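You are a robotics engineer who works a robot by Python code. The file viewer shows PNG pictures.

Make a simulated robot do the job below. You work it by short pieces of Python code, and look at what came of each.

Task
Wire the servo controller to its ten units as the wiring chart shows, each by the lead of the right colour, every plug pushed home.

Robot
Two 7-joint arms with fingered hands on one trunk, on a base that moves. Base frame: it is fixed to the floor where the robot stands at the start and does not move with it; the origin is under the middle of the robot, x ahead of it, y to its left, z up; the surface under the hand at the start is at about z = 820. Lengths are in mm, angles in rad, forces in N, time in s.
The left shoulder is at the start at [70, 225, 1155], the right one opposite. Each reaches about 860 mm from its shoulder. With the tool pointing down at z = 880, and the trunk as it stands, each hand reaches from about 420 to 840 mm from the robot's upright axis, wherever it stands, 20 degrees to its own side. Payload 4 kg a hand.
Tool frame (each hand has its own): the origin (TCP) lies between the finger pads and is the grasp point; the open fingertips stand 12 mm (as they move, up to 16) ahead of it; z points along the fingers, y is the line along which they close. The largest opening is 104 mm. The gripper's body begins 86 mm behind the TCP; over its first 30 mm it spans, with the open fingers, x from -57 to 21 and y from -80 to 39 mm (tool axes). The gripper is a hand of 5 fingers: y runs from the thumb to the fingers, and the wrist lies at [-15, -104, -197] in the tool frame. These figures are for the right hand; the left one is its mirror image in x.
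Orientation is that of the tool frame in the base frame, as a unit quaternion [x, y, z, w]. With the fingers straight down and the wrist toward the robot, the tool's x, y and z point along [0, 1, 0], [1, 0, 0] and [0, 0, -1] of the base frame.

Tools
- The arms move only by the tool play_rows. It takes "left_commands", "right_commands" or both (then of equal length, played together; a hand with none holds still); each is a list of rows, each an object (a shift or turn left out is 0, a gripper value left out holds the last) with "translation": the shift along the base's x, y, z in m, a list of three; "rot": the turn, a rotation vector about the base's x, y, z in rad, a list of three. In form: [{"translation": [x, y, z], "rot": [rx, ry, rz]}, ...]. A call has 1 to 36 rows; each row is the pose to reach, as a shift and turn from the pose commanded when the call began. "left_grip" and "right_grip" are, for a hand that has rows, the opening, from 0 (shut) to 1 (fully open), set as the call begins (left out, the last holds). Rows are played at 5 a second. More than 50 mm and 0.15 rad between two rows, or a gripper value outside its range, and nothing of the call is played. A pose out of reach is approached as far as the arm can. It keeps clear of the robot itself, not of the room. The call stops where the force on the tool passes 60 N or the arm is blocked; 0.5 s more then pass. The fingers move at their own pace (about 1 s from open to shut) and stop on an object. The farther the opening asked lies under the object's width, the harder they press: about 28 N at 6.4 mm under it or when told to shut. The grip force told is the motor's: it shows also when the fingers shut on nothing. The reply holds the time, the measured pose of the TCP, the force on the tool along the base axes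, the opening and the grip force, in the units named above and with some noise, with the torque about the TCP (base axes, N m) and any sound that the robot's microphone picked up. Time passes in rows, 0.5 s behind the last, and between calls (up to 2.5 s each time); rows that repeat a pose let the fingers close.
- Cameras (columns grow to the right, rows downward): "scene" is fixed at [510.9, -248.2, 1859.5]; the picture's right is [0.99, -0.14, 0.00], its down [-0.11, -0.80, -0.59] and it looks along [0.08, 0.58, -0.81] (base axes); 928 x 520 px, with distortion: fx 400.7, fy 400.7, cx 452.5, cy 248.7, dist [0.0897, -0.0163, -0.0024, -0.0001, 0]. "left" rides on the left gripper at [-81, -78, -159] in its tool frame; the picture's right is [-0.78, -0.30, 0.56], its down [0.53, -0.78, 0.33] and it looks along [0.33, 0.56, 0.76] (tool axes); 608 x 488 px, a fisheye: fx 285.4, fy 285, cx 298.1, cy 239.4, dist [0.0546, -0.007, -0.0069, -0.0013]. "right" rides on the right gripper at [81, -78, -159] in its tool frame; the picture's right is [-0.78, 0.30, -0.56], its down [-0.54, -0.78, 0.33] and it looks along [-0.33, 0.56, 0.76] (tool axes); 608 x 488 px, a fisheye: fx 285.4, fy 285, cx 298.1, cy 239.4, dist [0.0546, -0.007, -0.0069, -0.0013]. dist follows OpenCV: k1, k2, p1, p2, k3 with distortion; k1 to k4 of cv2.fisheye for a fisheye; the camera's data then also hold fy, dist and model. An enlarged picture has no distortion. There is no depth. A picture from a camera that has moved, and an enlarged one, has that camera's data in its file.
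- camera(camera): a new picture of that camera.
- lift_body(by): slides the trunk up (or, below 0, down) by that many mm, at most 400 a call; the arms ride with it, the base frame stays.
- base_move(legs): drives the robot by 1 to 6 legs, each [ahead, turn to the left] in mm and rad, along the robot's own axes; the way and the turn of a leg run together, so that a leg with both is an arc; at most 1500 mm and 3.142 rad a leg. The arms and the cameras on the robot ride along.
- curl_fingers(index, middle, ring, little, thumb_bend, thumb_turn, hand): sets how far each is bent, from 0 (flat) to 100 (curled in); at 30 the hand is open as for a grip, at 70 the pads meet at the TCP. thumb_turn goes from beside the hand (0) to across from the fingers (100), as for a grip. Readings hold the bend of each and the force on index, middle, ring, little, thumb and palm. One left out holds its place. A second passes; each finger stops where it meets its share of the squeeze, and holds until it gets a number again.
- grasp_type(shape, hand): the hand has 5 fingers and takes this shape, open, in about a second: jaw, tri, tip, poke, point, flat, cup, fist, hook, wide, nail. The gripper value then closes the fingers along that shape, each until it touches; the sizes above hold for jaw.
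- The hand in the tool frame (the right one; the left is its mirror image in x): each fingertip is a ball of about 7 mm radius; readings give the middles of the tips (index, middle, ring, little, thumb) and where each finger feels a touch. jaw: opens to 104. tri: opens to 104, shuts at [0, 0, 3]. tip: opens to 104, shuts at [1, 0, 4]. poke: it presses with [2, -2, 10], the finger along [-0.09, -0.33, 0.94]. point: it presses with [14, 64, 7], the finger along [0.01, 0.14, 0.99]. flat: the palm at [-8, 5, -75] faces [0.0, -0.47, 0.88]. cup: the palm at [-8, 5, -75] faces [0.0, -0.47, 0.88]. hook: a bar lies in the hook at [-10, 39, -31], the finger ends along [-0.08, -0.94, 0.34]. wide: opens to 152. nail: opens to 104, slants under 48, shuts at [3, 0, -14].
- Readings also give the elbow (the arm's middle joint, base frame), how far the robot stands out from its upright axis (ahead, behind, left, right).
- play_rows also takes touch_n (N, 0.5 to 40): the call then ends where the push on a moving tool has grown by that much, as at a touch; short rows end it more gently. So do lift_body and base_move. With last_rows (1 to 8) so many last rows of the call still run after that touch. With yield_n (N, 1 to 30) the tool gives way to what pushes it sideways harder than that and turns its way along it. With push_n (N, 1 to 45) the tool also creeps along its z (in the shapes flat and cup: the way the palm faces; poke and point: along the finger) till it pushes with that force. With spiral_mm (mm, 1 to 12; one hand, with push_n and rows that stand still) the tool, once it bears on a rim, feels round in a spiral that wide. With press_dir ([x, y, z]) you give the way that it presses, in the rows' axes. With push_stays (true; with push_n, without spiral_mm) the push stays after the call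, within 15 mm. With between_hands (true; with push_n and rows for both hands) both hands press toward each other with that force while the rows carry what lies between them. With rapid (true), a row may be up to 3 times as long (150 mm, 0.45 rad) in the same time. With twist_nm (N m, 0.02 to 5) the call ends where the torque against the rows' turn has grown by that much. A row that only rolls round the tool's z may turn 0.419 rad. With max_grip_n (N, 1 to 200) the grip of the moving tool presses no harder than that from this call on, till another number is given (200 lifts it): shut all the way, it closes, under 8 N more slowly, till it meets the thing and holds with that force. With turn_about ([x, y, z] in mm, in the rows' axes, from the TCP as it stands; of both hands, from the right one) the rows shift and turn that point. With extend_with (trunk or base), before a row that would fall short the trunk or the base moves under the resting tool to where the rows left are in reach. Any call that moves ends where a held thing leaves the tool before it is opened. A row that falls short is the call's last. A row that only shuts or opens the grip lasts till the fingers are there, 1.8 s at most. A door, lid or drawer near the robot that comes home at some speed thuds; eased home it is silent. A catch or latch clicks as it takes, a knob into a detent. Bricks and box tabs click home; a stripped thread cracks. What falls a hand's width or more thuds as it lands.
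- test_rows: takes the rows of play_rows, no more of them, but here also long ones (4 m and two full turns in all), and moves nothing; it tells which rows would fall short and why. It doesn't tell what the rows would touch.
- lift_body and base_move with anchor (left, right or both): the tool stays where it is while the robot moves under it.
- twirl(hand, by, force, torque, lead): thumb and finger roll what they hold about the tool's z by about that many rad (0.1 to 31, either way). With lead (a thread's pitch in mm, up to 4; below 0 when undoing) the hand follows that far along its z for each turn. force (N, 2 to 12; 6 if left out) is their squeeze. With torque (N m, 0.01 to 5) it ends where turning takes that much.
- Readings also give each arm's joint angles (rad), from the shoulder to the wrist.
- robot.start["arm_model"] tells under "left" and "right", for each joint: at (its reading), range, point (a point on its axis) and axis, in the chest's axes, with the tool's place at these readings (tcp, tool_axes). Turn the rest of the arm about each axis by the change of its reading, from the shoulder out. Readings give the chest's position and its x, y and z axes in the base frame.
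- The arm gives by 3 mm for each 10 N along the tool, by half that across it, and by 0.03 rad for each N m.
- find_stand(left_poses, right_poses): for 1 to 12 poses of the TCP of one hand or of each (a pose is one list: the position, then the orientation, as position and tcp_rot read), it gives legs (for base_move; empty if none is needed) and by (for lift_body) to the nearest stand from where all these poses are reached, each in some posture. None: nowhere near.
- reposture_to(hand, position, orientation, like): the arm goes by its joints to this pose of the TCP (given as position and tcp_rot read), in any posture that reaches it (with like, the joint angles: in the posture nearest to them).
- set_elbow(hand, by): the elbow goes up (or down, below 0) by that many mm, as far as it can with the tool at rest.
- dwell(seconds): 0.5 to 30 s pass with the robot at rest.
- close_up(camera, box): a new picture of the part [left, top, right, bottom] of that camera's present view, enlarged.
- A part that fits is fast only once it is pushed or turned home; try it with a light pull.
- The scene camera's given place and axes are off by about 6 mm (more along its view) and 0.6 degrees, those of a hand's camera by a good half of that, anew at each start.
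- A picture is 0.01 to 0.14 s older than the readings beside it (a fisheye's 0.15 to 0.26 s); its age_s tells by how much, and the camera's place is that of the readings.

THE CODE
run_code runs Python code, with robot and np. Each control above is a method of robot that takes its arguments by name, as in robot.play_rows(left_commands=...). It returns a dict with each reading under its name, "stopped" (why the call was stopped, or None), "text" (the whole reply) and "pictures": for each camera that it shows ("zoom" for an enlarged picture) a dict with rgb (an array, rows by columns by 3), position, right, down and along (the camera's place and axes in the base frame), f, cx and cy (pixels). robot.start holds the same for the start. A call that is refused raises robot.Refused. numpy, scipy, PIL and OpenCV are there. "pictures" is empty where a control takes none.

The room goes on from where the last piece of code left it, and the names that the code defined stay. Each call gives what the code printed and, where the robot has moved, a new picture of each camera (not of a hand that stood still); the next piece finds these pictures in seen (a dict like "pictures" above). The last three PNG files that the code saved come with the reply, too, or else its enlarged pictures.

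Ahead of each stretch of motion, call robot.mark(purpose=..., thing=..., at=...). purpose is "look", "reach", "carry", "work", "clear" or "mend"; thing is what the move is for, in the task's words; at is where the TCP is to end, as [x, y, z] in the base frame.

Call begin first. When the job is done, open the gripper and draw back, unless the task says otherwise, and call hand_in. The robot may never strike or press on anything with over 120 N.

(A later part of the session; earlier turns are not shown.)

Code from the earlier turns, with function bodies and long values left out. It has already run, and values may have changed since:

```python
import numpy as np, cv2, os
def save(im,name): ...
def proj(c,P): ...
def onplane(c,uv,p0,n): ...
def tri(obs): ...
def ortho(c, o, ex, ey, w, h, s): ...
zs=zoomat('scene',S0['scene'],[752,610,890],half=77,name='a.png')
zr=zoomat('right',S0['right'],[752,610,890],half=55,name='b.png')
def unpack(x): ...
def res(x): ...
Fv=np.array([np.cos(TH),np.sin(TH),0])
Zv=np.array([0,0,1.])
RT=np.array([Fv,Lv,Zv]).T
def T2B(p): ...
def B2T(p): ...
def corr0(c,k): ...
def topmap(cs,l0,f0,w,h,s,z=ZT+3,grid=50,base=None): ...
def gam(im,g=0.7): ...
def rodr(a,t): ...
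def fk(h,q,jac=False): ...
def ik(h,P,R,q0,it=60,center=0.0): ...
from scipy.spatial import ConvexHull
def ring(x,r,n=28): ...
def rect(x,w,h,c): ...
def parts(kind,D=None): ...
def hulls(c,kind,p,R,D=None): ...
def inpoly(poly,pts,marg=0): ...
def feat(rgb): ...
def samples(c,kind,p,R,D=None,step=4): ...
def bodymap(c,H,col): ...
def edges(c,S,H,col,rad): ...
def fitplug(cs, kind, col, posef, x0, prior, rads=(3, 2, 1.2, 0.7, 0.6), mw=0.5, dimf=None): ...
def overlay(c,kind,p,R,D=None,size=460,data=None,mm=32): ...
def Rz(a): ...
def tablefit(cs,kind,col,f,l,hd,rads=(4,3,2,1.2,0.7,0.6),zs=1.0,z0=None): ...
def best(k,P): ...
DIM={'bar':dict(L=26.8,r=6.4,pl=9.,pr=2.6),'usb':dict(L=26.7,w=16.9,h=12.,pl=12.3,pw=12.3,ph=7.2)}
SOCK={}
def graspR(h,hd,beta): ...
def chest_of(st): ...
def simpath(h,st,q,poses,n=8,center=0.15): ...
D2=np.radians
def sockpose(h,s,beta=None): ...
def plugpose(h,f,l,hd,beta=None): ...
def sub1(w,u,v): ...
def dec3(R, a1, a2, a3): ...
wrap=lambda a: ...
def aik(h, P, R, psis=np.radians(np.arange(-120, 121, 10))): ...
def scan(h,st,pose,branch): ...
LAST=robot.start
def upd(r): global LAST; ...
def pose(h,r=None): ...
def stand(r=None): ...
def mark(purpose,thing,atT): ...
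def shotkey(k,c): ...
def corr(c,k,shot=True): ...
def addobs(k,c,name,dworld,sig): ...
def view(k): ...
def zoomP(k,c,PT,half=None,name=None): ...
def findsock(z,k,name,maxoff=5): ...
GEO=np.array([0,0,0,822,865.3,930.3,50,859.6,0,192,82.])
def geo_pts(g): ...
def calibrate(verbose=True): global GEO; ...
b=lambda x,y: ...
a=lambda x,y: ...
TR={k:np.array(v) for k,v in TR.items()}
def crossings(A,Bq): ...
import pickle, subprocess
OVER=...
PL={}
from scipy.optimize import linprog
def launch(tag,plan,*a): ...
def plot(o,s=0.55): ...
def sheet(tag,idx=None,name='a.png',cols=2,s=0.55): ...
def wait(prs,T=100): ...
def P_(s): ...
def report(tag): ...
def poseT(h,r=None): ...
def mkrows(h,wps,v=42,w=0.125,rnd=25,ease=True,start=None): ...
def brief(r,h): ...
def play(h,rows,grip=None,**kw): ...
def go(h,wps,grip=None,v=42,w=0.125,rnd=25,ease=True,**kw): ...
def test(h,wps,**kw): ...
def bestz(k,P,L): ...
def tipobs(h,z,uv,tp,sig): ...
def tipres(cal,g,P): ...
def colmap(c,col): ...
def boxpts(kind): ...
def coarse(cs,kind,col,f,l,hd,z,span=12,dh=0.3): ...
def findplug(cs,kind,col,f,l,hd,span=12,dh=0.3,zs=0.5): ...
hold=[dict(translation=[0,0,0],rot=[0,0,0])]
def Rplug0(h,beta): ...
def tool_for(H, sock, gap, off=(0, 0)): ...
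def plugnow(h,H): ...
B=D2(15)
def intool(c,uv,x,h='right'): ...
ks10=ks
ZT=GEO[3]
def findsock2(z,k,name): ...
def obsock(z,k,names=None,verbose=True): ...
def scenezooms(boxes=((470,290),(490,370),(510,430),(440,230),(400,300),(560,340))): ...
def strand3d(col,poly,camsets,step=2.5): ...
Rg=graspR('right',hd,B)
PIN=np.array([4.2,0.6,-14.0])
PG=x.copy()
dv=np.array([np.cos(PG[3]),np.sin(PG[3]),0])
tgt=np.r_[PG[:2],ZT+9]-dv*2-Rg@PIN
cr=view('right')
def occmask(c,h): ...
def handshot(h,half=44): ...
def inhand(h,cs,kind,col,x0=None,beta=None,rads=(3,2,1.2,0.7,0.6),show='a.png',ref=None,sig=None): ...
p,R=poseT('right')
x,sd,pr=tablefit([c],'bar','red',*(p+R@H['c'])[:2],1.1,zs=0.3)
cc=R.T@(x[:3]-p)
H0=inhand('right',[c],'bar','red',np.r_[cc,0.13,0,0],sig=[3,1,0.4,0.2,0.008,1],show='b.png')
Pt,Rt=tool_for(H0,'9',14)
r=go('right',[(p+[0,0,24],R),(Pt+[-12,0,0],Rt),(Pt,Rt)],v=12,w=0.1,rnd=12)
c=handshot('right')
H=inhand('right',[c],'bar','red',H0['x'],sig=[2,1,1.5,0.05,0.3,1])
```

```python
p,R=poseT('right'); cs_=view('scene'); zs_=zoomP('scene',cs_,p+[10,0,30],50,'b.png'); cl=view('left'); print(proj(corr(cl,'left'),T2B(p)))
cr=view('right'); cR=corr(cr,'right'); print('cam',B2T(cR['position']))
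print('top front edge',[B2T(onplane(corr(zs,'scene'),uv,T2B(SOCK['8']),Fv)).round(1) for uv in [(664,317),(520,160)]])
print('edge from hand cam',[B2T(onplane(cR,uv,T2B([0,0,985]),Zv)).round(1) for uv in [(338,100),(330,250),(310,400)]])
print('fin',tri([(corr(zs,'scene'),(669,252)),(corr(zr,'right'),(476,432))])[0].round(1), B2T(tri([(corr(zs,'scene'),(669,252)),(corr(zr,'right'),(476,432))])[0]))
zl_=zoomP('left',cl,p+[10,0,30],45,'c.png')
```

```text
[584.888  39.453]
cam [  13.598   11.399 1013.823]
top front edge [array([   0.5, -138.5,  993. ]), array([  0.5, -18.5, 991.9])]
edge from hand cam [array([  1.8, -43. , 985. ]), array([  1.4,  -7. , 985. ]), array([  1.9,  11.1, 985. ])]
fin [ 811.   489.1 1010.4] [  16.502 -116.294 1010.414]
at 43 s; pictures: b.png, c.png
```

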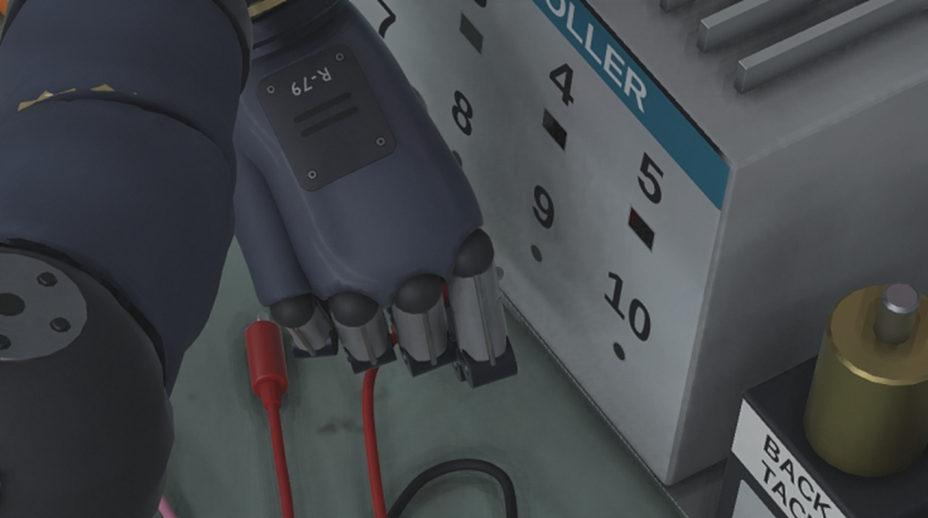

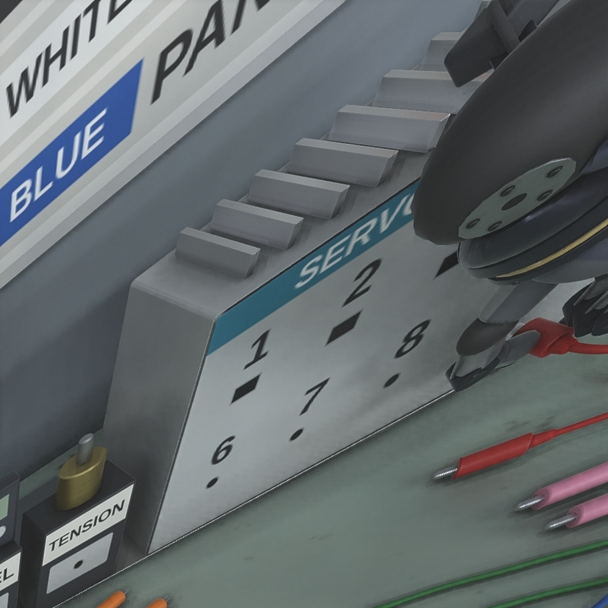

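```python
Pc=B2T(cR['position']); Pn=B2T(cr['position'])
za_=corr(zoomP('scene',cs_,Pc,30),'scene'); zb_=corr(zoomP('left',cl,Pc+[-10,10,0],22),'left')
for z,n in ((za_,'a.png'),(zb_,'b.png')):
    im=gam(z['rgb'],0.55).copy()
    for P,col in ((Pc,(255,255,0)),(Pn,(0,255,255))): cv2.circle(im,tuple(int(v) for v in proj(z,T2B(P))),3,col,-1)
    for d,col in (([20,0,0],(255,0,0)),([0,20,0],(0,255,0)),([0,0,20],(0,0,255))): cv2.line(im,tuple(int(v) for v in proj(z,T2B(Pn))),tuple(int(v) for v in proj(z,T2B(Pn+d))),col,1)
    save(im,n)
print(Pc,Pn)
```

```text
[  13.598   11.399 1013.823] [  13.009   13.664 1020.9  ]
at 43 s; pictures: a.png, b.png
```

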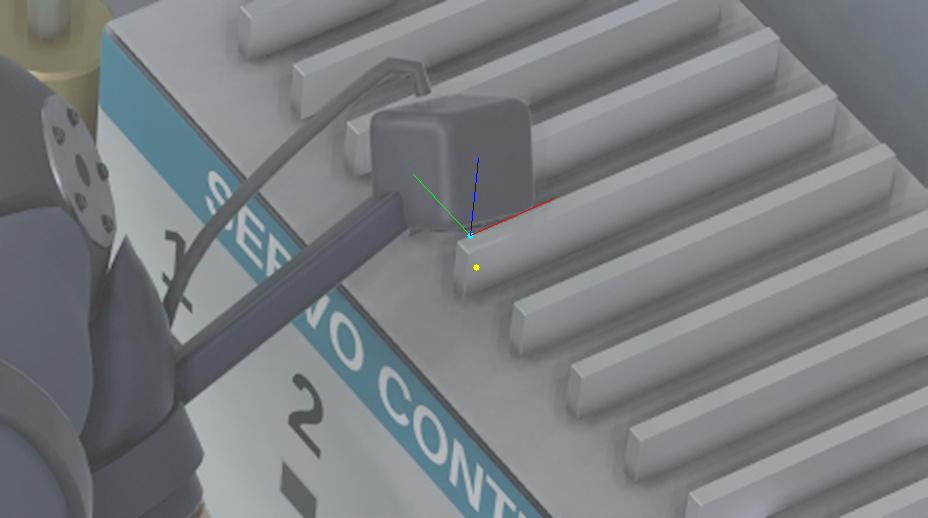

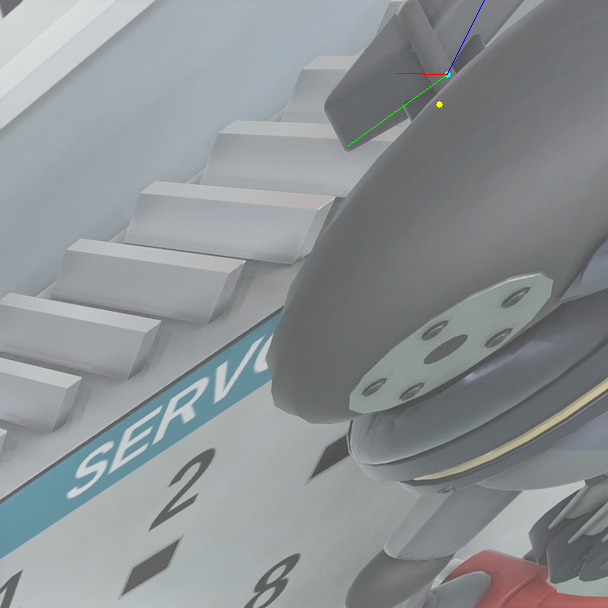

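```python
def ovH(h,H,c,mm=26,size=560):
    p,R=poseT(h); Rw=RT@R@H['R']; return overlay(c,H['kind'],T2B(p+R@H['c'])+Rw[:,0]*DIM[H['kind']]['L']/2,Rw,size=size,mm=mm)
zs1=zoomP('scene',cs_,p+[10,0,10],40); zl1=zoomP('left',cl,p+[5,0,10],20)
for z,k in ((zl_,'left'),(zl1,'left')): obsock(z,k)
calibrate(False)
save(np.hstack([ovH('right',H0,corr(zs1,'scene'),40),ovH('right',H0,corr(zl1,'left'),40)]),'a.png')
print(plugnow('right',H0)[0]-SOCK['9'])
```

```text
left 1(-0.9,-0.6) 6(-0.7,-0.6) TENS(-0.8,-0.7) 2(-0.8,-0.6) 7(-0.7,-0.6) 8(-0.6,-0.6)
[-14.336  -1.431  -2.879]
at 43 s; pictures: a.png
```

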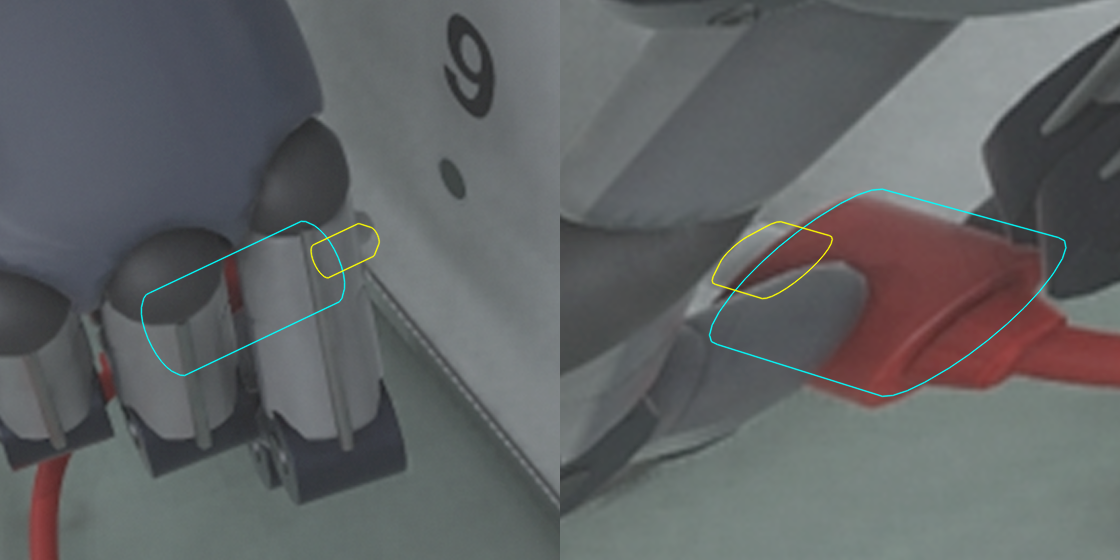

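```python
def Hmod(H,dyaw=0,dpitch=0,dc=(0,0,0),h='right'):
    x=H['x'].copy(); x[:3]+=dc; x[3]+=dyaw; x[4]+=dpitch; H2=dict(H); H2['x']=x; H2['c']=x[:3]; H2['R']=Rplug0(h,H['beta'])@Rz(x[3])@rodr([0,1,0],x[4])@rodr([1,0,0],x[5]); return H2
H1=Hmod(H0,D2(1),D2(-4))
Pt,Rt=tool_for(H1,'9',4); print(Pt)
mark('work',"red lead's plug into socket 9",Pt+[13,0,0])
r=go('right',[(Pt,Rt)],v=3,w=0.03,grip=0.0,max_grip_n=25); print(r['right_fingertips'],r['right_finger forces'])
p,R=poseT('right'); cs_=view('scene'); cl=view('left')
zs1=zoomP('scene',cs_,p+[10,0,10],40); zl1=zoomP('left',cl,p+[5,0,10],20)
save(np.hstack([ovH('right',H1,corr(zs1,'scene'),40),ovH('right',H1,corr(zl1,'left'),40)]),'a.png')
print(plugnow('right',H1)[0]-SOCK['9'])
```

```text
[-29.017 -54.534 850.801]
t44.3 right at [-29.2 -53.1 850.8] F(tab) [ 0.2 -0.2  0. ] open 7.1 grip 11.4 q [ 1.38  0.27 -1.58  0.8  -2.14  1.87 -0.52] | stopped: None | right_touch: [[4.0, 5.5, -12.6], -, -, -, [5.7, -6.7, -13.9]] ; right joints allow a turn about the tool's z of: [0.349, -2.443]
[[5.0, 9.7, -13.4], [-8.4, -2.1, -59.0], [-25.4, -5.3, -65.8], [-37.1, -5.0, -70.2], [4.3, -13.2, -14.3]] [9.5, 0.0, 0.0, 0.1, 9.0, 0.1]
[-4.204  1.347  0.075]
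at 45 s; pictures: scene, right, a.png
```

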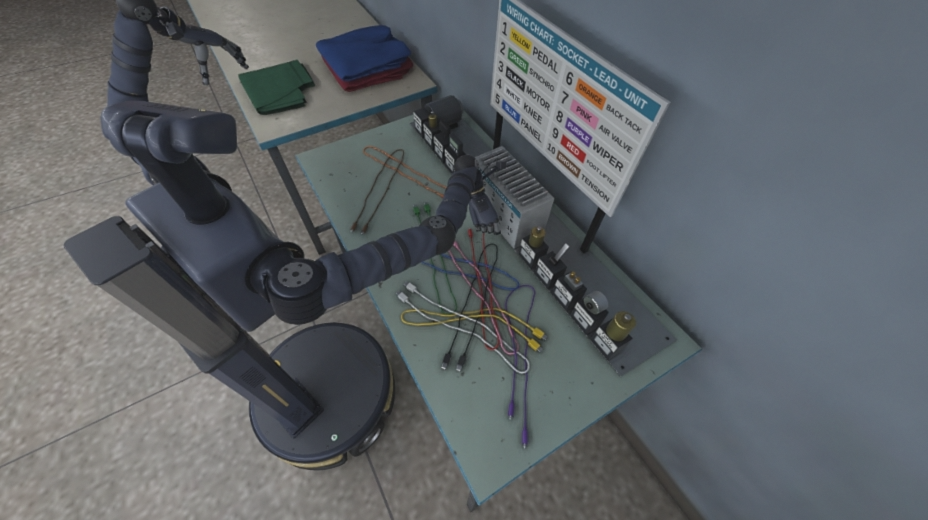

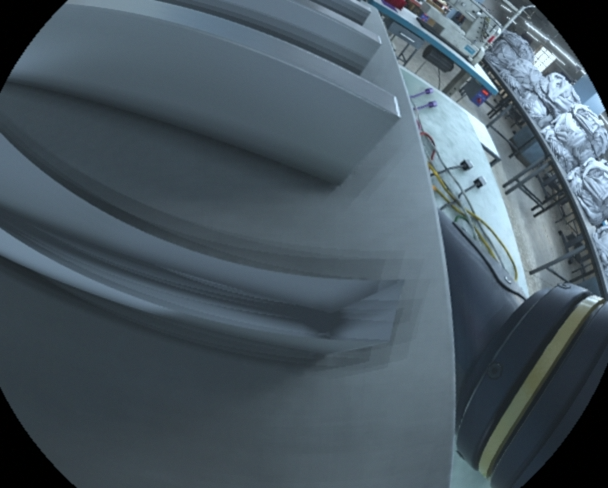

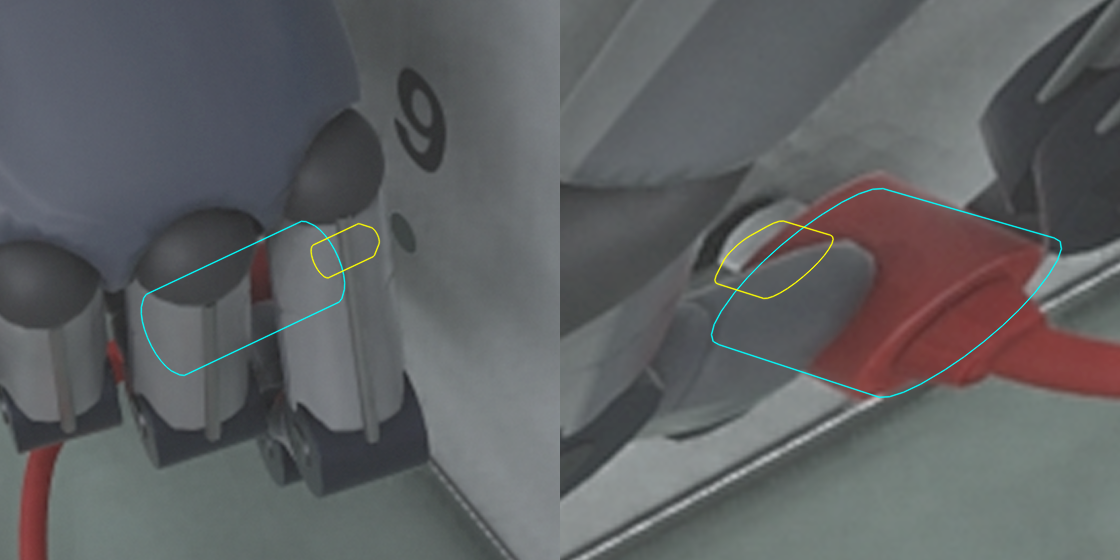

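```python
H2=Hmod(H1,0,D2(-1.5),(1.3,0,-0.3))
print(plugnow('right',H2)[0]-SOCK['9'])
Pt,Rt=tool_for(H2,'9',2); Pe,_=tool_for(H2,'9',-13)
r=go('right',[(Pt,Rt),(Pe,Rt)],v=1.2,w=0.02,rnd=0.5,ease=False,touch_n=4); print(r['right_fingertips'],r['right_finger forces'],r['right_ft_torque'])
print(plugnow('right',H2)[0]-SOCK['9'])
def sideviews(h,H,cams=('scene','left'),name='a.png',mm=40):
    p,R=poseT(h); ims=[];cs=[]
    for k in cams:
        c=corr(zoomP(k,view(k),p+R@H['c']+[5,0,0],40 if k=='scene' else 20),k); cs.append(c); ims.append(ovH(h,H,c,mm))
    save(np.hstack(ims),name); return cs
cs=sideviews('right',H2)
```

```text
[-3.018  1.108  1.206]
t47.0 right at [-22.8 -53.1 851.5] F(tab) [-0.1  1.3  0.3] open 6.0 grip 25.1 q [ 1.39  0.23 -1.59  0.7  -2.13  1.85 -0.58] | stopped: stopped in row 8 (right hand): the force on the tool changed by as much as was asked; the commanded pose now lies on the row's line, as far along as the tool got | right_touch: [[1.7, 5.0, -12.1], -, -, -, [4.5, -7.2, -13.4]] ; right joints allow a turn about the tool's z of: [0.175, -2.443] ; stopped in row 8 (right hand): the force on the tool changed by as much as was asked; the commanded pose now lies on the row's line, as far along as the tool got
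[[3.7, 9.0, -13.6], [-8.4, -2.1, -59.0], [-25.4, -5.3, -65.8], [-37.1, -5.0, -70.2], [2.5, -11.3, -14.6]] [23.0, 0.0, 0.1, 0.1, 22.9, 0.0] [-0.03, -0.03, 0.06]
[3.751 1.278 1.125]
at 47 s; pictures: scene, right, a.png
```

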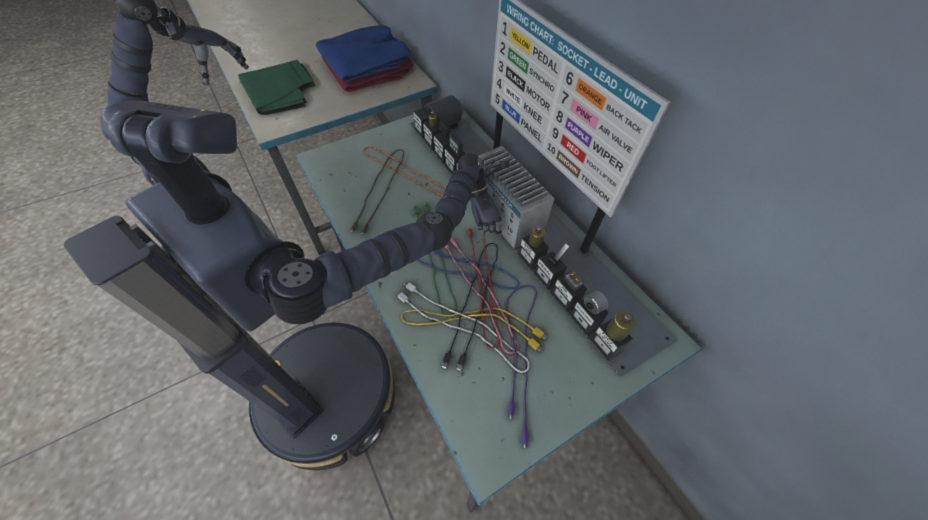

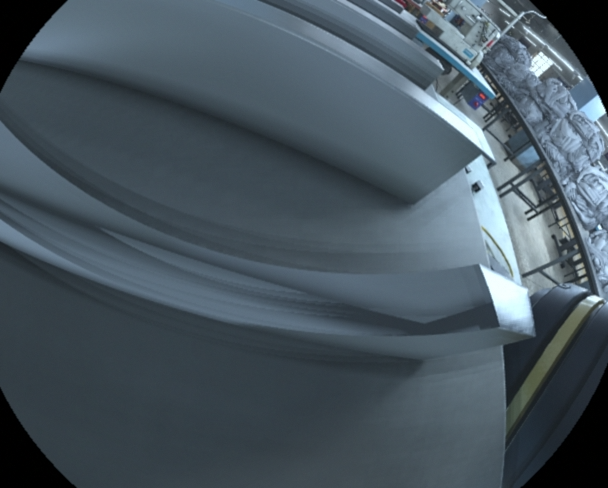

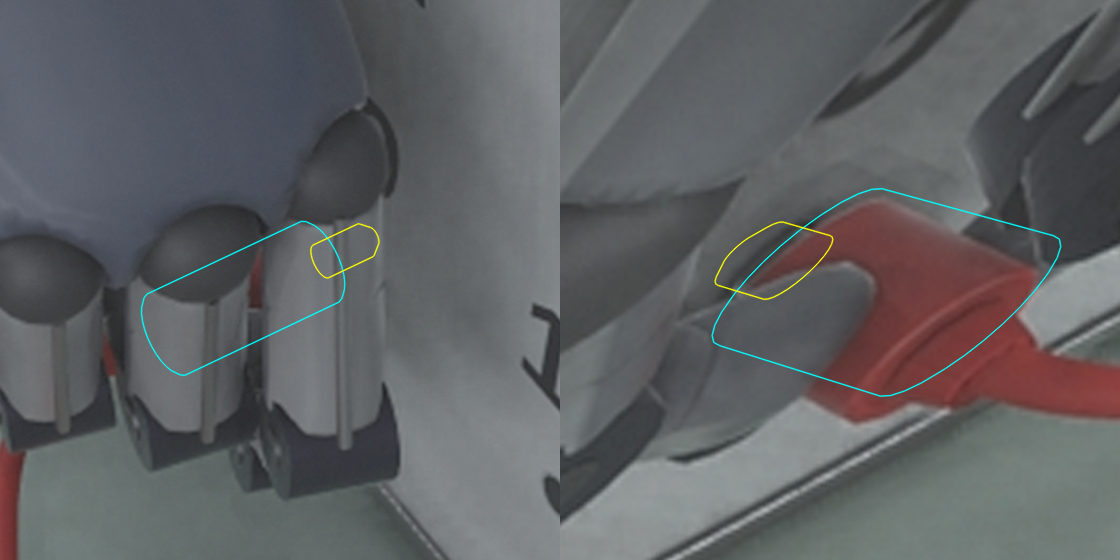

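```python
c=cs[1]; P=T2B(SOCK['9']); o=B2T(c['position']); d=SOCK['9']-o; d/=np.linalg.norm(d); print(o,d)
def straight(c,PT,mm=30,size=700):
    # re-project as if the camera looked straight at PT, with z up
    P=T2B(PT); d=P-c['position']; d/=np.linalg.norm(d); ex=np.cross(d,Zv); ex/=np.linalg.norm(ex); ey=np.cross(d,ex); s=size/(2*mm)
    im=ortho(c,P-ex*mm-ey*mm,ex,ey,size,size,s)
    return dict(position=c['position'],right=ex,down=ey,along=d,f=s*np.linalg.norm(P-c['position']),cx=size/2,cy=size/2,rgb=im,cam=c['cam'])
cS=straight(c,SOCK['9']+[-12,0,0]); im=gam(cS['rgb'],0.6).copy()
rg=proj(cS,T2B(SOCK['9']+ring(0,3.35))); cv2.polylines(im,[rg.round().astype(np.int32)],True,(255,255,0),1)
V=parts('bar')[0]; uv=proj(cS,T2B(SOCK['9']+V-[5,0,0])); cv2.polylines(im,[uv[ConvexHull(uv).vertices].round().astype(np.int32)],True,(0,255,255),1)
save(im,'a.png')
```

```text
[-597.973  491.663 1349.249] [ 0.633 -0.578 -0.515]
at 47 s; pictures: a.png
```

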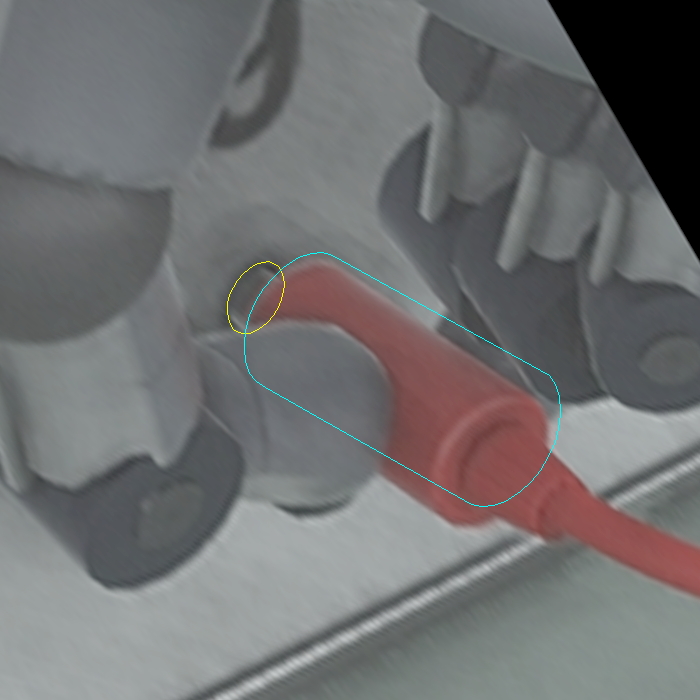

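```python
def rowT(d,rv=(0,0,0)): return dict(translation=(RT@np.array(d,float)/1000).tolist(),rot=(RT@np.array(rv,float)).tolist())
FD=(RT@Rz(GEO[2])[:,0]).tolist()
r=play('right',[rowT([0,-1,0]),rowT([0,-1.8,0.2])]+[rowT([0,-1.8,0.2])]*7,push_n=12,press_dir=FD); print(r['right_fingertips'],r['right_finger forces'],r['right_ft_torque'])
print(plugnow('right',H2)[0]-SOCK['9'])
def sockview(k,s,kind,gap=0,half=None,mm=30,size=600):
    c=corr(zoomP(k,view(k),SOCK[s]+[-12,0,0],half or (40 if k=='scene' else 20)),k); cS=straight(c,SOCK[s]+[-12,0,0],mm,size); im=gam(cS['rgb'],0.6).copy()
    V=parts(kind)[0]; uv=proj(cS,T2B(SOCK[s]+V-[gap,0,0])); cv2.polylines(im,[(uv[ConvexHull(uv).vertices]*16).round().astype(np.int32)],True,(0,255,255),1,cv2.LINE_AA,4)
    return im
save(sockview('left','9','bar'),'a.png')
```

```text
t49.2 right at [-17.9 -55.5 851.1] F(tab) [-10.2   1.    0.3] open 6.0 grip 24.9 q [ 1.39  0.21 -1.59  0.64 -2.14  1.83 -0.62] | stopped: None | left_mean force: [0.05, -0.25, -0.08] ; right_mean force: [-8.44, -1.28, -0.5] ; right_touch: [[2.1, 5.1, -12.2], -, -, -, [2.3, -6.5, -13.5]] ; right joints allow a turn about the tool's z of: [0.175, -2.443]
[[3.7, 9.0, -13.6], [-8.4, -2.1, -59.0], [-25.4, -5.3, -65.8], [-37.1, -5.0, -70.2], [1.1, -12.3, -16.6]] [22.7, 0.1, 0.1, 0.1, 23.4, 0.0] [0.06, -0.14, 0.06]
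[ 8.65  -1.184  0.609]
at 49 s; pictures: scene, right, a.png
```

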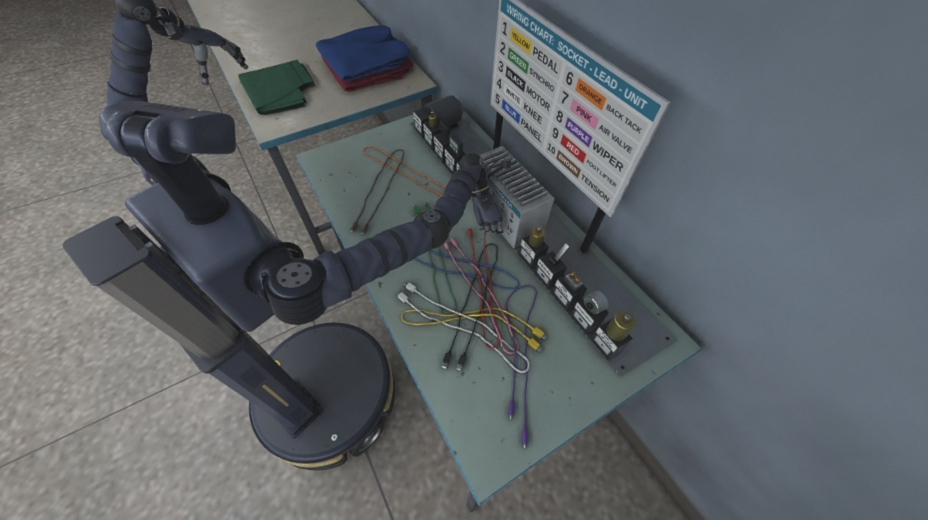

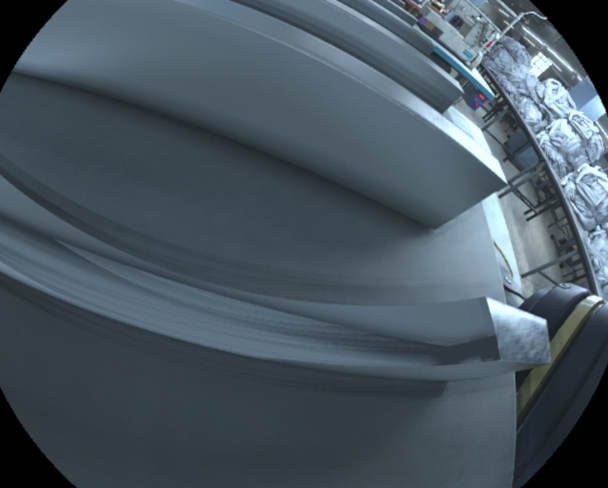

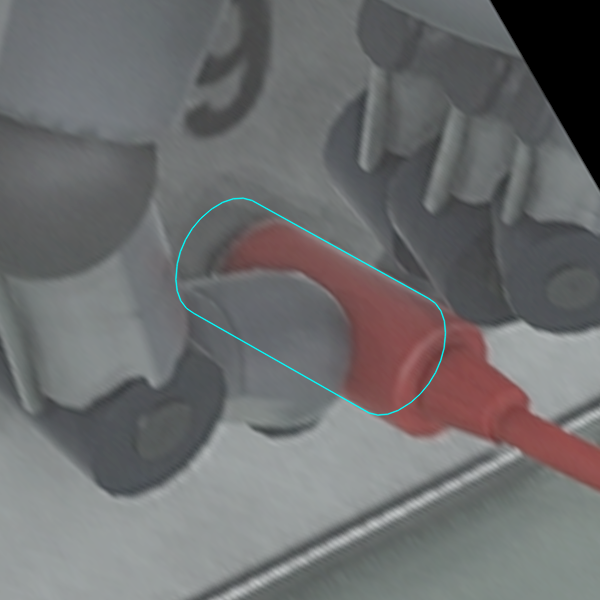

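```python
r=play('right',hold*10,push_n=20,press_dir=FD); print(r['right_fingertips'],r['right_finger forces'],r['right_ft_torque'])
print(plugnow('right',H2)[0]-SOCK['9'])
save(sockview('left','9','bar'),'a.png')
```

```text
t51.6 right at [-11.1 -55.1 851.7] F(tab) [-17.6   0.3  -0.6] open 5.7 grip 24.9 q [ 1.39  0.16 -1.6   0.53 -2.14  1.8  -0.66] | stopped: None | left_mean force: [0.03, -0.01, -0.05] ; right_mean force: [-13.62, -4.87, -0.77] ; right_touch: [[1.4, 4.7, -12.2], -, -, -, [0.8, -6.8, -12.7]] ; right joints allow a turn about the tool's z of: [0.0, -2.443] ; heard: snap
[[3.7, 9.0, -13.6], [-8.4, -2.1, -59.0], [-25.4, -5.3, -65.8], [-37.1, -5.0, -70.2], [-0.4, -10.4, -16.4]] [23.6, 0.1, 0.1, 0.1, 26.8, 0.0] [0.2, -0.41, 0.08]
[15.464 -0.892  1.261]
at 52 s; pictures: scene, right, a.png
```

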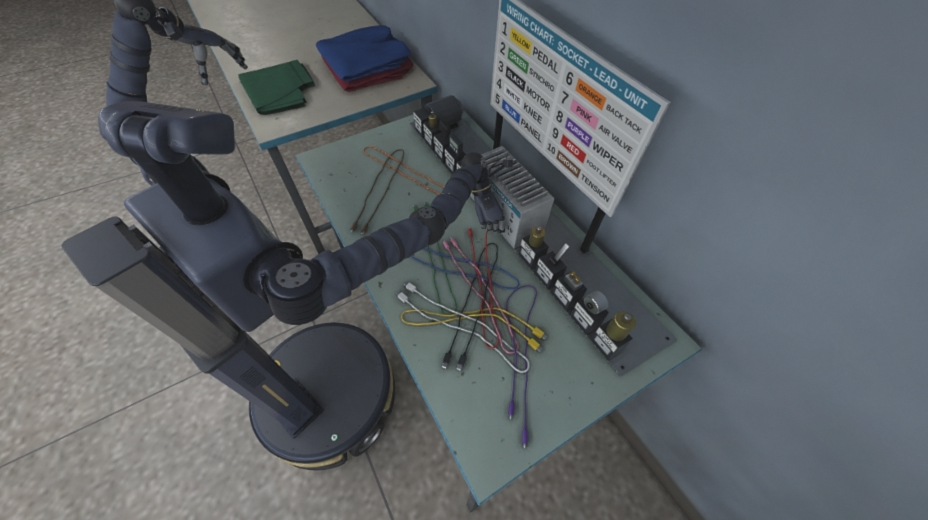

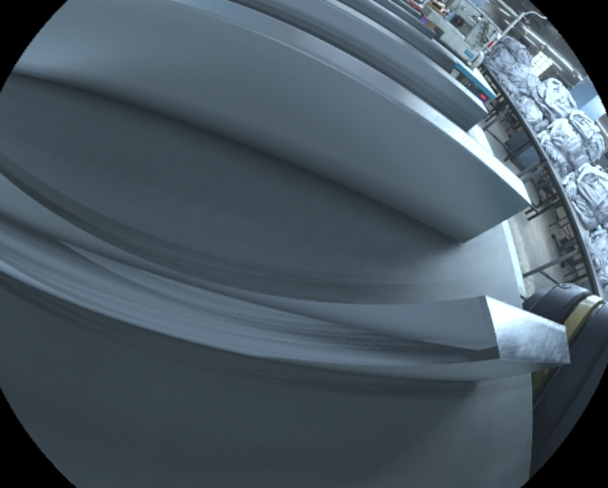

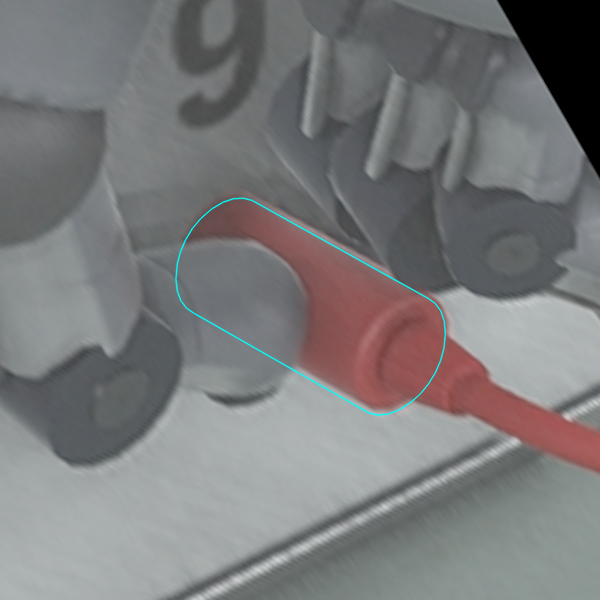

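```python
BD=(-np.array(FD)).tolist()
r=play('right',hold*8,push_n=4,press_dir=BD); print(r['right_fingertips'],r['right_finger forces'],r['right_ft_torque'])
print(plugnow('right',H2)[0]-SOCK['9'])
save(sockview('left','9','bar'),'a.png')
```

```text
t53.3 right at [-14.5 -55.9 851.1] F(tab) [ 6.   2.4 -1.4] open 5.4 grip 24.7 q [ 1.39  0.21 -1.59  0.64 -2.13  1.83 -0.62] | stopped: None | left_mean force: [0.17, 0.36, -0.1] ; right_mean force: [1.56, 3.52, -0.71] ; right_touch: [[1.8, 4.5, -11.9], -, -, -, [3.3, -7.9, -12.4]] ; right joints allow a turn about the tool's z of: [0.175, -2.443]
[[3.7, 9.0, -13.6], [-8.4, -2.1, -59.0], [-25.4, -5.3, -65.8], [-37.1, -5.0, -70.2], [0.7, -12.4, -16.1]] [24.6, 0.0, 0.0, 0.0, 27.6, 0.0] [-0.11, 0.05, 0.09]
[12.026 -1.543  0.653]
at 53 s; pictures: scene, right, left, a.png
```

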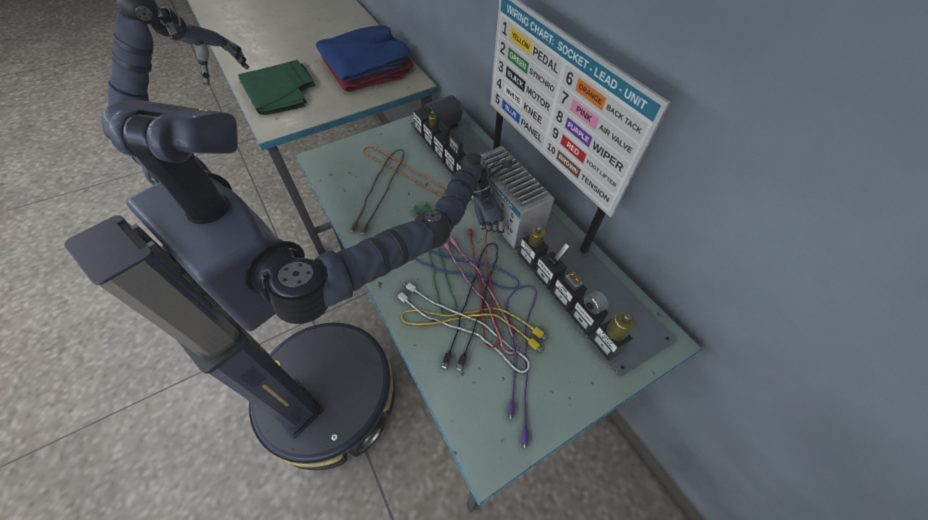

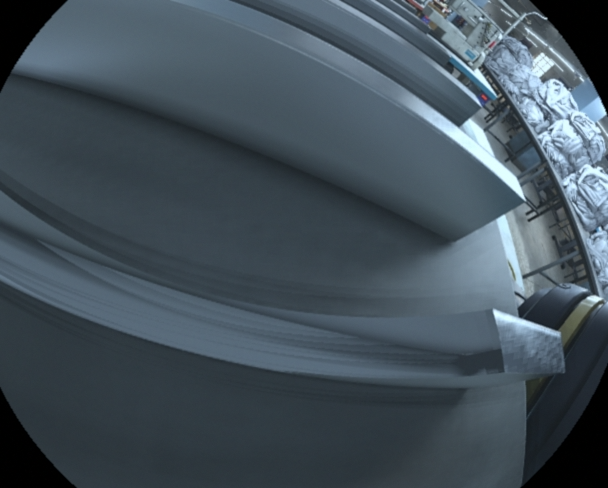

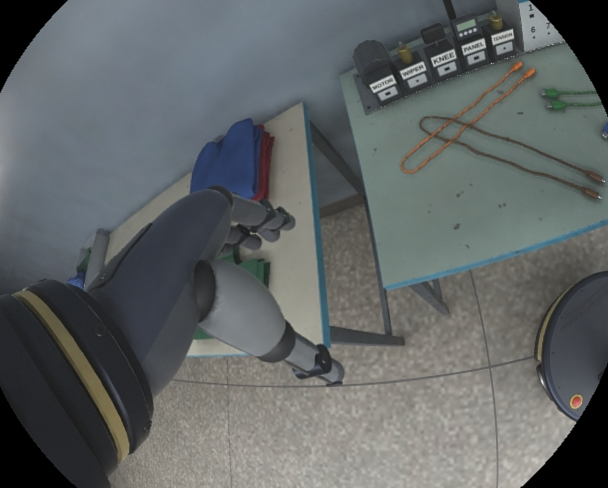

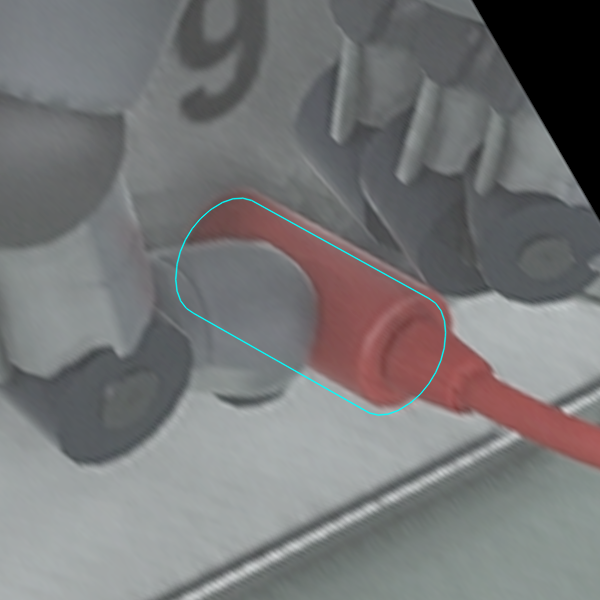

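```python
def survey(l0=200,f0=0,w=860,h=470,s=1.7,name='a.png',cams=('scene',),pts=None):
    out={}
    for i,k in enumerate(cams):
        c0=view(k); cc=corr(c0,k); Zs=[]
        for f in np.arange(f0-50,f0-h,-70.):
            for l in np.arange(l0-50,l0-w,-70.):
                P=T2B([f,l,ZT]); uv=proj(cc,P); H_,W_=cc['rgb'].shape[:2]
                if np.dot(P-cc['position'],cc['along'])<20 or min(uv[0],uv[1],W_-uv[0],H_-uv[1])<0: continue
                if any(min(*proj(z,P),*(np.array(z['rgb'].shape[1::-1])-proj(z,P)))>40 for z in Zs): continue
                Zs.append(corr(zoomP(k,c0,[f-25,l-45,ZT],100 if k=='scene' else 55),k))
        out[k]=Zs; save(gam(topmap(Zs,l0,f0,w,h,s,z=ZT+5,base=cc)),name if i==0 else 'b.png')
    return out
SV=survey(cams=('scene',))
cl=view('left'); zl2_=corr(zoomP('left',cl,[-130,0,825],30),'left'); save(gam(topmap([zl2_],150,0,300,300,2.5,z=ZT+6,base=corr(cl,'left'))),'b.png')
```

```text
at 53 s; pictures: a.png, b.png
```

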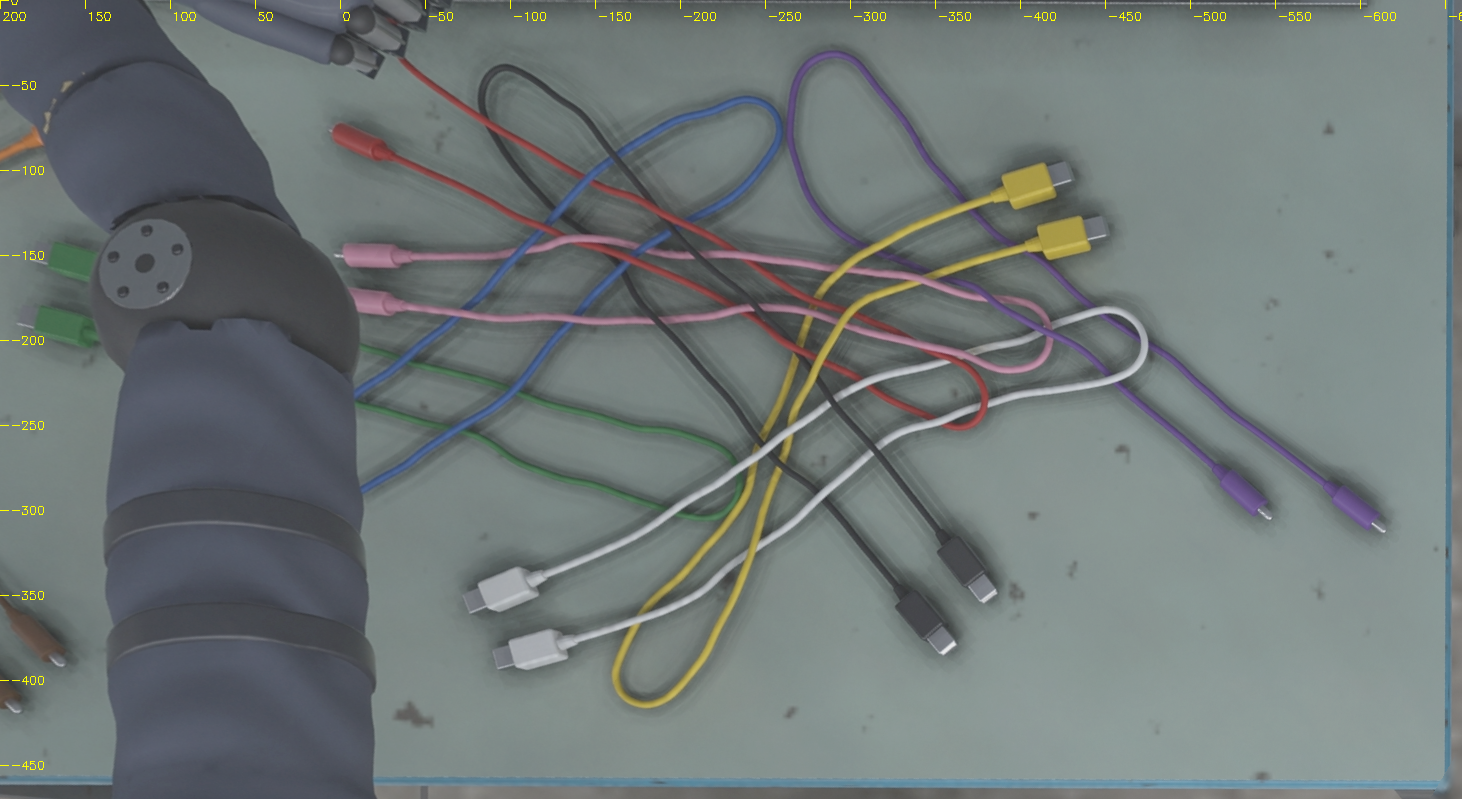

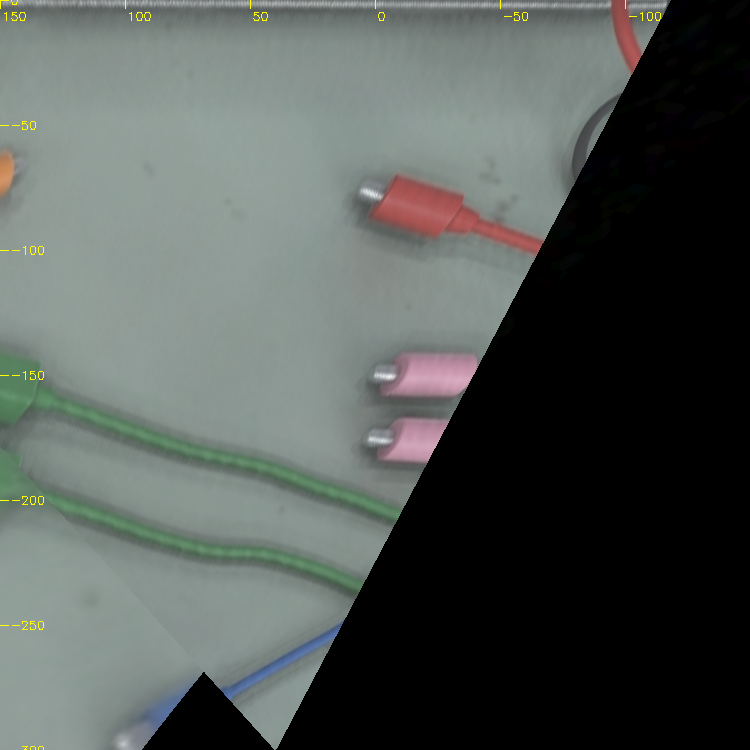

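```python
N2=21; ND2={}
for k,v in TR.items():
    w=v[1:-1]; s=np.r_[0,np.cumsum(np.linalg.norm(np.diff(w,axis=0),axis=1))]; t=np.linspace(6,s[-1]-6,N2)
    ND2[k]=np.c_[np.interp(t,s,w[:,0]),np.interp(t,s,w[:,1])]
cons=[]
for (p_,q_),lst in OVER.items():
    for s,t,pt in crossings(ND2[p_],ND2[q_]):
        o=min(lst,key=lambda u:np.hypot(u[0]-pt[0],u[1]-pt[1]))[2]; row=np.zeros(10*N2); sg=1 if o else -1
        row[ks10.index(p_)*N2+int(s)]+=sg*(1-s%1); row[ks10.index(p_)*N2+int(s)+1]+=sg*(s%1); row[ks10.index(q_)*N2+int(t)]-=sg*(1-t%1); row[ks10.index(q_)*N2+int(t)+1]-=sg*(t%1); cons.append(row)
cons=np.array(cons); nc=len(cons); bnd=[(6.4,6.4) if i%N2 in(0,N2-1) else (2.1,22) for i in range(10*N2)]+[(0,None)]*nc
lp=linprog(np.r_[np.ones(10*N2),np.full(nc,40)],A_ub=-np.c_[cons,np.eye(nc)],b_ub=-4.3*np.ones(nc),bounds=bnd); print(lp.status,lp.x[:10*N2].max(),lp.x[10*N2:][lp.x[10*N2:]>0.01])
ZN=lp.x[:10*N2].reshape(10,N2)
pickle.dump(dict(ND={k:np.c_[ND2[k][:,1],ND2[k][:,0],ZN[i]] for i,k in enumerate(ks10)},PL=PL,SOCK={k:v-[0,-4,ZT] for k,v in SOCK.items()}),open('rope/init2.pkl','wb'))
open('rope/sim.py','w').write(r'''
import numpy as np, mujoco, pickle, sys, time, json
I=pickle.load(open('rope/init2.pkl','rb')); ND=I['ND']; PL=I['PL']; SOCK=I['SOCK']; ks=[k for k in ND if k not in ('orange','brown','green')]
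BAR={'orange','pink','purple','red','brown'}
def build(mu,kb,tc):
    B='';E='';f=lambda v:' '.join('%.6f'%u for u in v)
    for k in ks:
        n=ND[k]/1000; g={};c_={}
        for e in (0,1):
            d=PL[k][e][1]; hd=np.arctan2(d[0],d[1]); dv=np.array([np.cos(hd),np.sin(hd),0]); c=n[-e]+dv*0.0195; c_[e]=c; q=f([np.cos(hd/2),0,0,np.sin(hd/2)])
            gg='<geom type="capsule" size="0.0064" fromto="-0.008 0 0 0.008 0 0" mass="0.005" condim="6" friction="%g 0.001 0.0005"/>'%mu if k in BAR else '<geom type="box" size="0.0133 0.0084 0.006" mass="0.006"/>'
            g[e]=f'<body name="{k}p{e}" pos="{f(c-n[-e])}" quat="{q}">'+gg+'<geom type="capsule" size="0.003" fromto="0.01 0 0 0.02 0 0" mass="0.0005"/></body>'
            B+=f'<body name="{k}m{e}" mocap="true" pos="{f(c)}" quat="{q}"/>'
            E+=f'<weld name="{k}w{e}" body1="{k}m{e}" body2="{k}p{e}" active="false" solref="0.005 1" solimp="0.99 0.99 0.001" torquescale="0.1"/>'
        J=f'<joint type="ball" stiffness="{kb}" damping="0.0002" armature="0.000004"/>'
        B+=f'<body name="{k}r" pos="{f(n[0])}"><freejoint/><inertial pos="0 0 0" mass="0.0002" diaginertia="2e-6 2e-6 2e-6"/>'+g[0]
        for i in range(len(n)-1):
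            B+=f'<body name="{k}{i}" pos="{f(n[i]-n[max(0,i-1)])}">{J}<geom type="capsule" size="0.0021" fromto="0 0 0 {f(n[i+1]-n[i])}" mass="0.0009"/>'
        B+=f'<body name="{k}{len(n)-1}" pos="{f(n[-1]-n[-2])}">{J}<inertial pos="0 0 0" mass="0.0002" diaginertia="2e-6 2e-6 2e-6"/>'+g[1]+'</body>'*(len(n)+1)
    xml=f"""<mujoco><option timestep="0.002" integrator="implicitfast" solver="Newton" iterations="15" tolerance="1e-7" jacobian="sparse" cone="elliptic" impratio="10"/><size memory="200M"/>
    <default><geom friction="{mu}" solref="{tc} 1" solimp="0.95 0.99 0.001"/></default><worldbody><geom type="plane" size="2 2 0.1"/><geom type="box" pos="0.1 0 0.04" size="0.1 0.56 0.04"/><geom type="box" pos="0.1 0 0.08" size="0.1 0.135 0.08"/>{B}</worldbody><equality>{E}</equality></mujoco>"""
    return mujoco.MjModel.from_xml_string(xml)
def run(plan,tag,mu=0.8,kb=0.002,tc=0.005):
    m=build(mu,kb,tc); d=mujoco.MjData(m); mujoco.mj_forward(m,d); N=len(ND[ks[0]]); ids=[[m.body(f'{k}{i}').id for i in range(N)] for k in ks]
    out=[]
    def snap(a,f,fa=0): out.append(dict(a=a,f=f,fa=fa,X=d.xpos[ids].copy()*1000,P={(k,e):(d.body(f'{k}p{e}').xpos.copy()*1000,d.body(f'{k}p{e}').xmat.reshape(3,3).copy()) for k in ks for e in(0,1)},t=time.time()-t0)); pickle.dump(out,open(f'rope/{tag}.pkl','wb'))
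    t0=time.time()
    for _ in range(200): mujoco.mj_step(m,d)
    snap('start',0)
    for act in plan:
        k,e,s=act[:3]; b=d.body(f'{k}p{e}'); mi=m.body(f'{k}m{e}').mocapid[0]; w=m.equality(f'{k}w{e}').id
        p0=b.xpos.copy(); q0=b.xquat.copy(); R=b.xmat.reshape(3,3); hd=np.arctan2(R[1,0],R[0,0]); d.mocap_pos[mi]=p0; d.mocap_quat[mi]=q0; d.eq_active[w]=1
        g=SOCK[s]/1000; H=max(0.05,g[2]); pts=[p0,np.array([p0[0],p0[1],H*0.7])]+[np.array(v)/1000 for v in (act[3] if len(act)>3 else [])]+[np.array([-0.06,g[1],H]),g+[-0.04,0,0],g+[-0.0245,0,0]]
        pts=np.array(pts); S=np.r_[0,np.cumsum(np.linalg.norm(np.diff(pts,axis=0),axis=1))]; n=int(S[-1]/0.2/0.002); fm=[]
        for i in range(n+100):
            u=min(1,i/n)*S[-1]; d.mocap_pos[mi]=[np.interp(u,S,pts[:,j]) for j in range(3)]; a=-hd*np.clip((u-S[1])/(S[-3]-S[1]+1e-9),0,1)
            q=np.zeros(4); mujoco.mju_mulQuat(q,np.array([np.cos(a/2),0,0,np.sin(a/2)]),q0); d.mocap_quat[mi]=q; mujoco.mj_step(m,d)
            if i%5==0:
                ix=np.nonzero((d.efc_type[:d.ne]==0)&(d.efc_id[:d.ne]==w))[0]; fm.append(np.linalg.norm(d.efc_force[ix[:3]]))
        snap(act[:3],float(np.convolve(fm,np.ones(10)/10,'valid').max()),float(np.mean(fm[-5:])))
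if __name__=='__main__':
    a=json.loads(sys.argv[2]); run(a,sys.argv[1],*[float(v) for v in sys.argv[3:]])
''')
prs=[launch('E',P_('red0:9 red1:FOOT pink1:AIR pink0:7'),0.8,0.002,0.005),launch('F',P_('red0:9 red1:FOOT pink1:AIR pink0:7'),1.0,0.005,0.01)]; print(wait(prs,280))
for t in 'EF': print(t,open(f'rope/{t}.log').read()[-600:]); print([(o['a'],round(o['f'],1),round(o['fa'],1),round(o['t'])) for o in pickle.load(open(f'rope/{t}.pkl','rb'))])
sheet('E',[0,1,2,4],'a.png'); sheet('F',[0,1,2,4],'b.png')
```

```text
0 22.0 []
False
E 
[('start', 0, 0, 12), (['red', 0, '9'], 0.7, 0.4, 44), (['red', 1, 'FOOT'], 1.5, 1.0, 185)]
F 
[('start', 0, 0, 8), (['red', 0, '9'], 1.0, 0.8, 35), (['red', 1, 'FOOT'], 2.4, 1.0, 158), (['pink', 1, 'AIR'], 1.0, 0.2, 270)]
at 53 s; pictures: a.png, b.png
```

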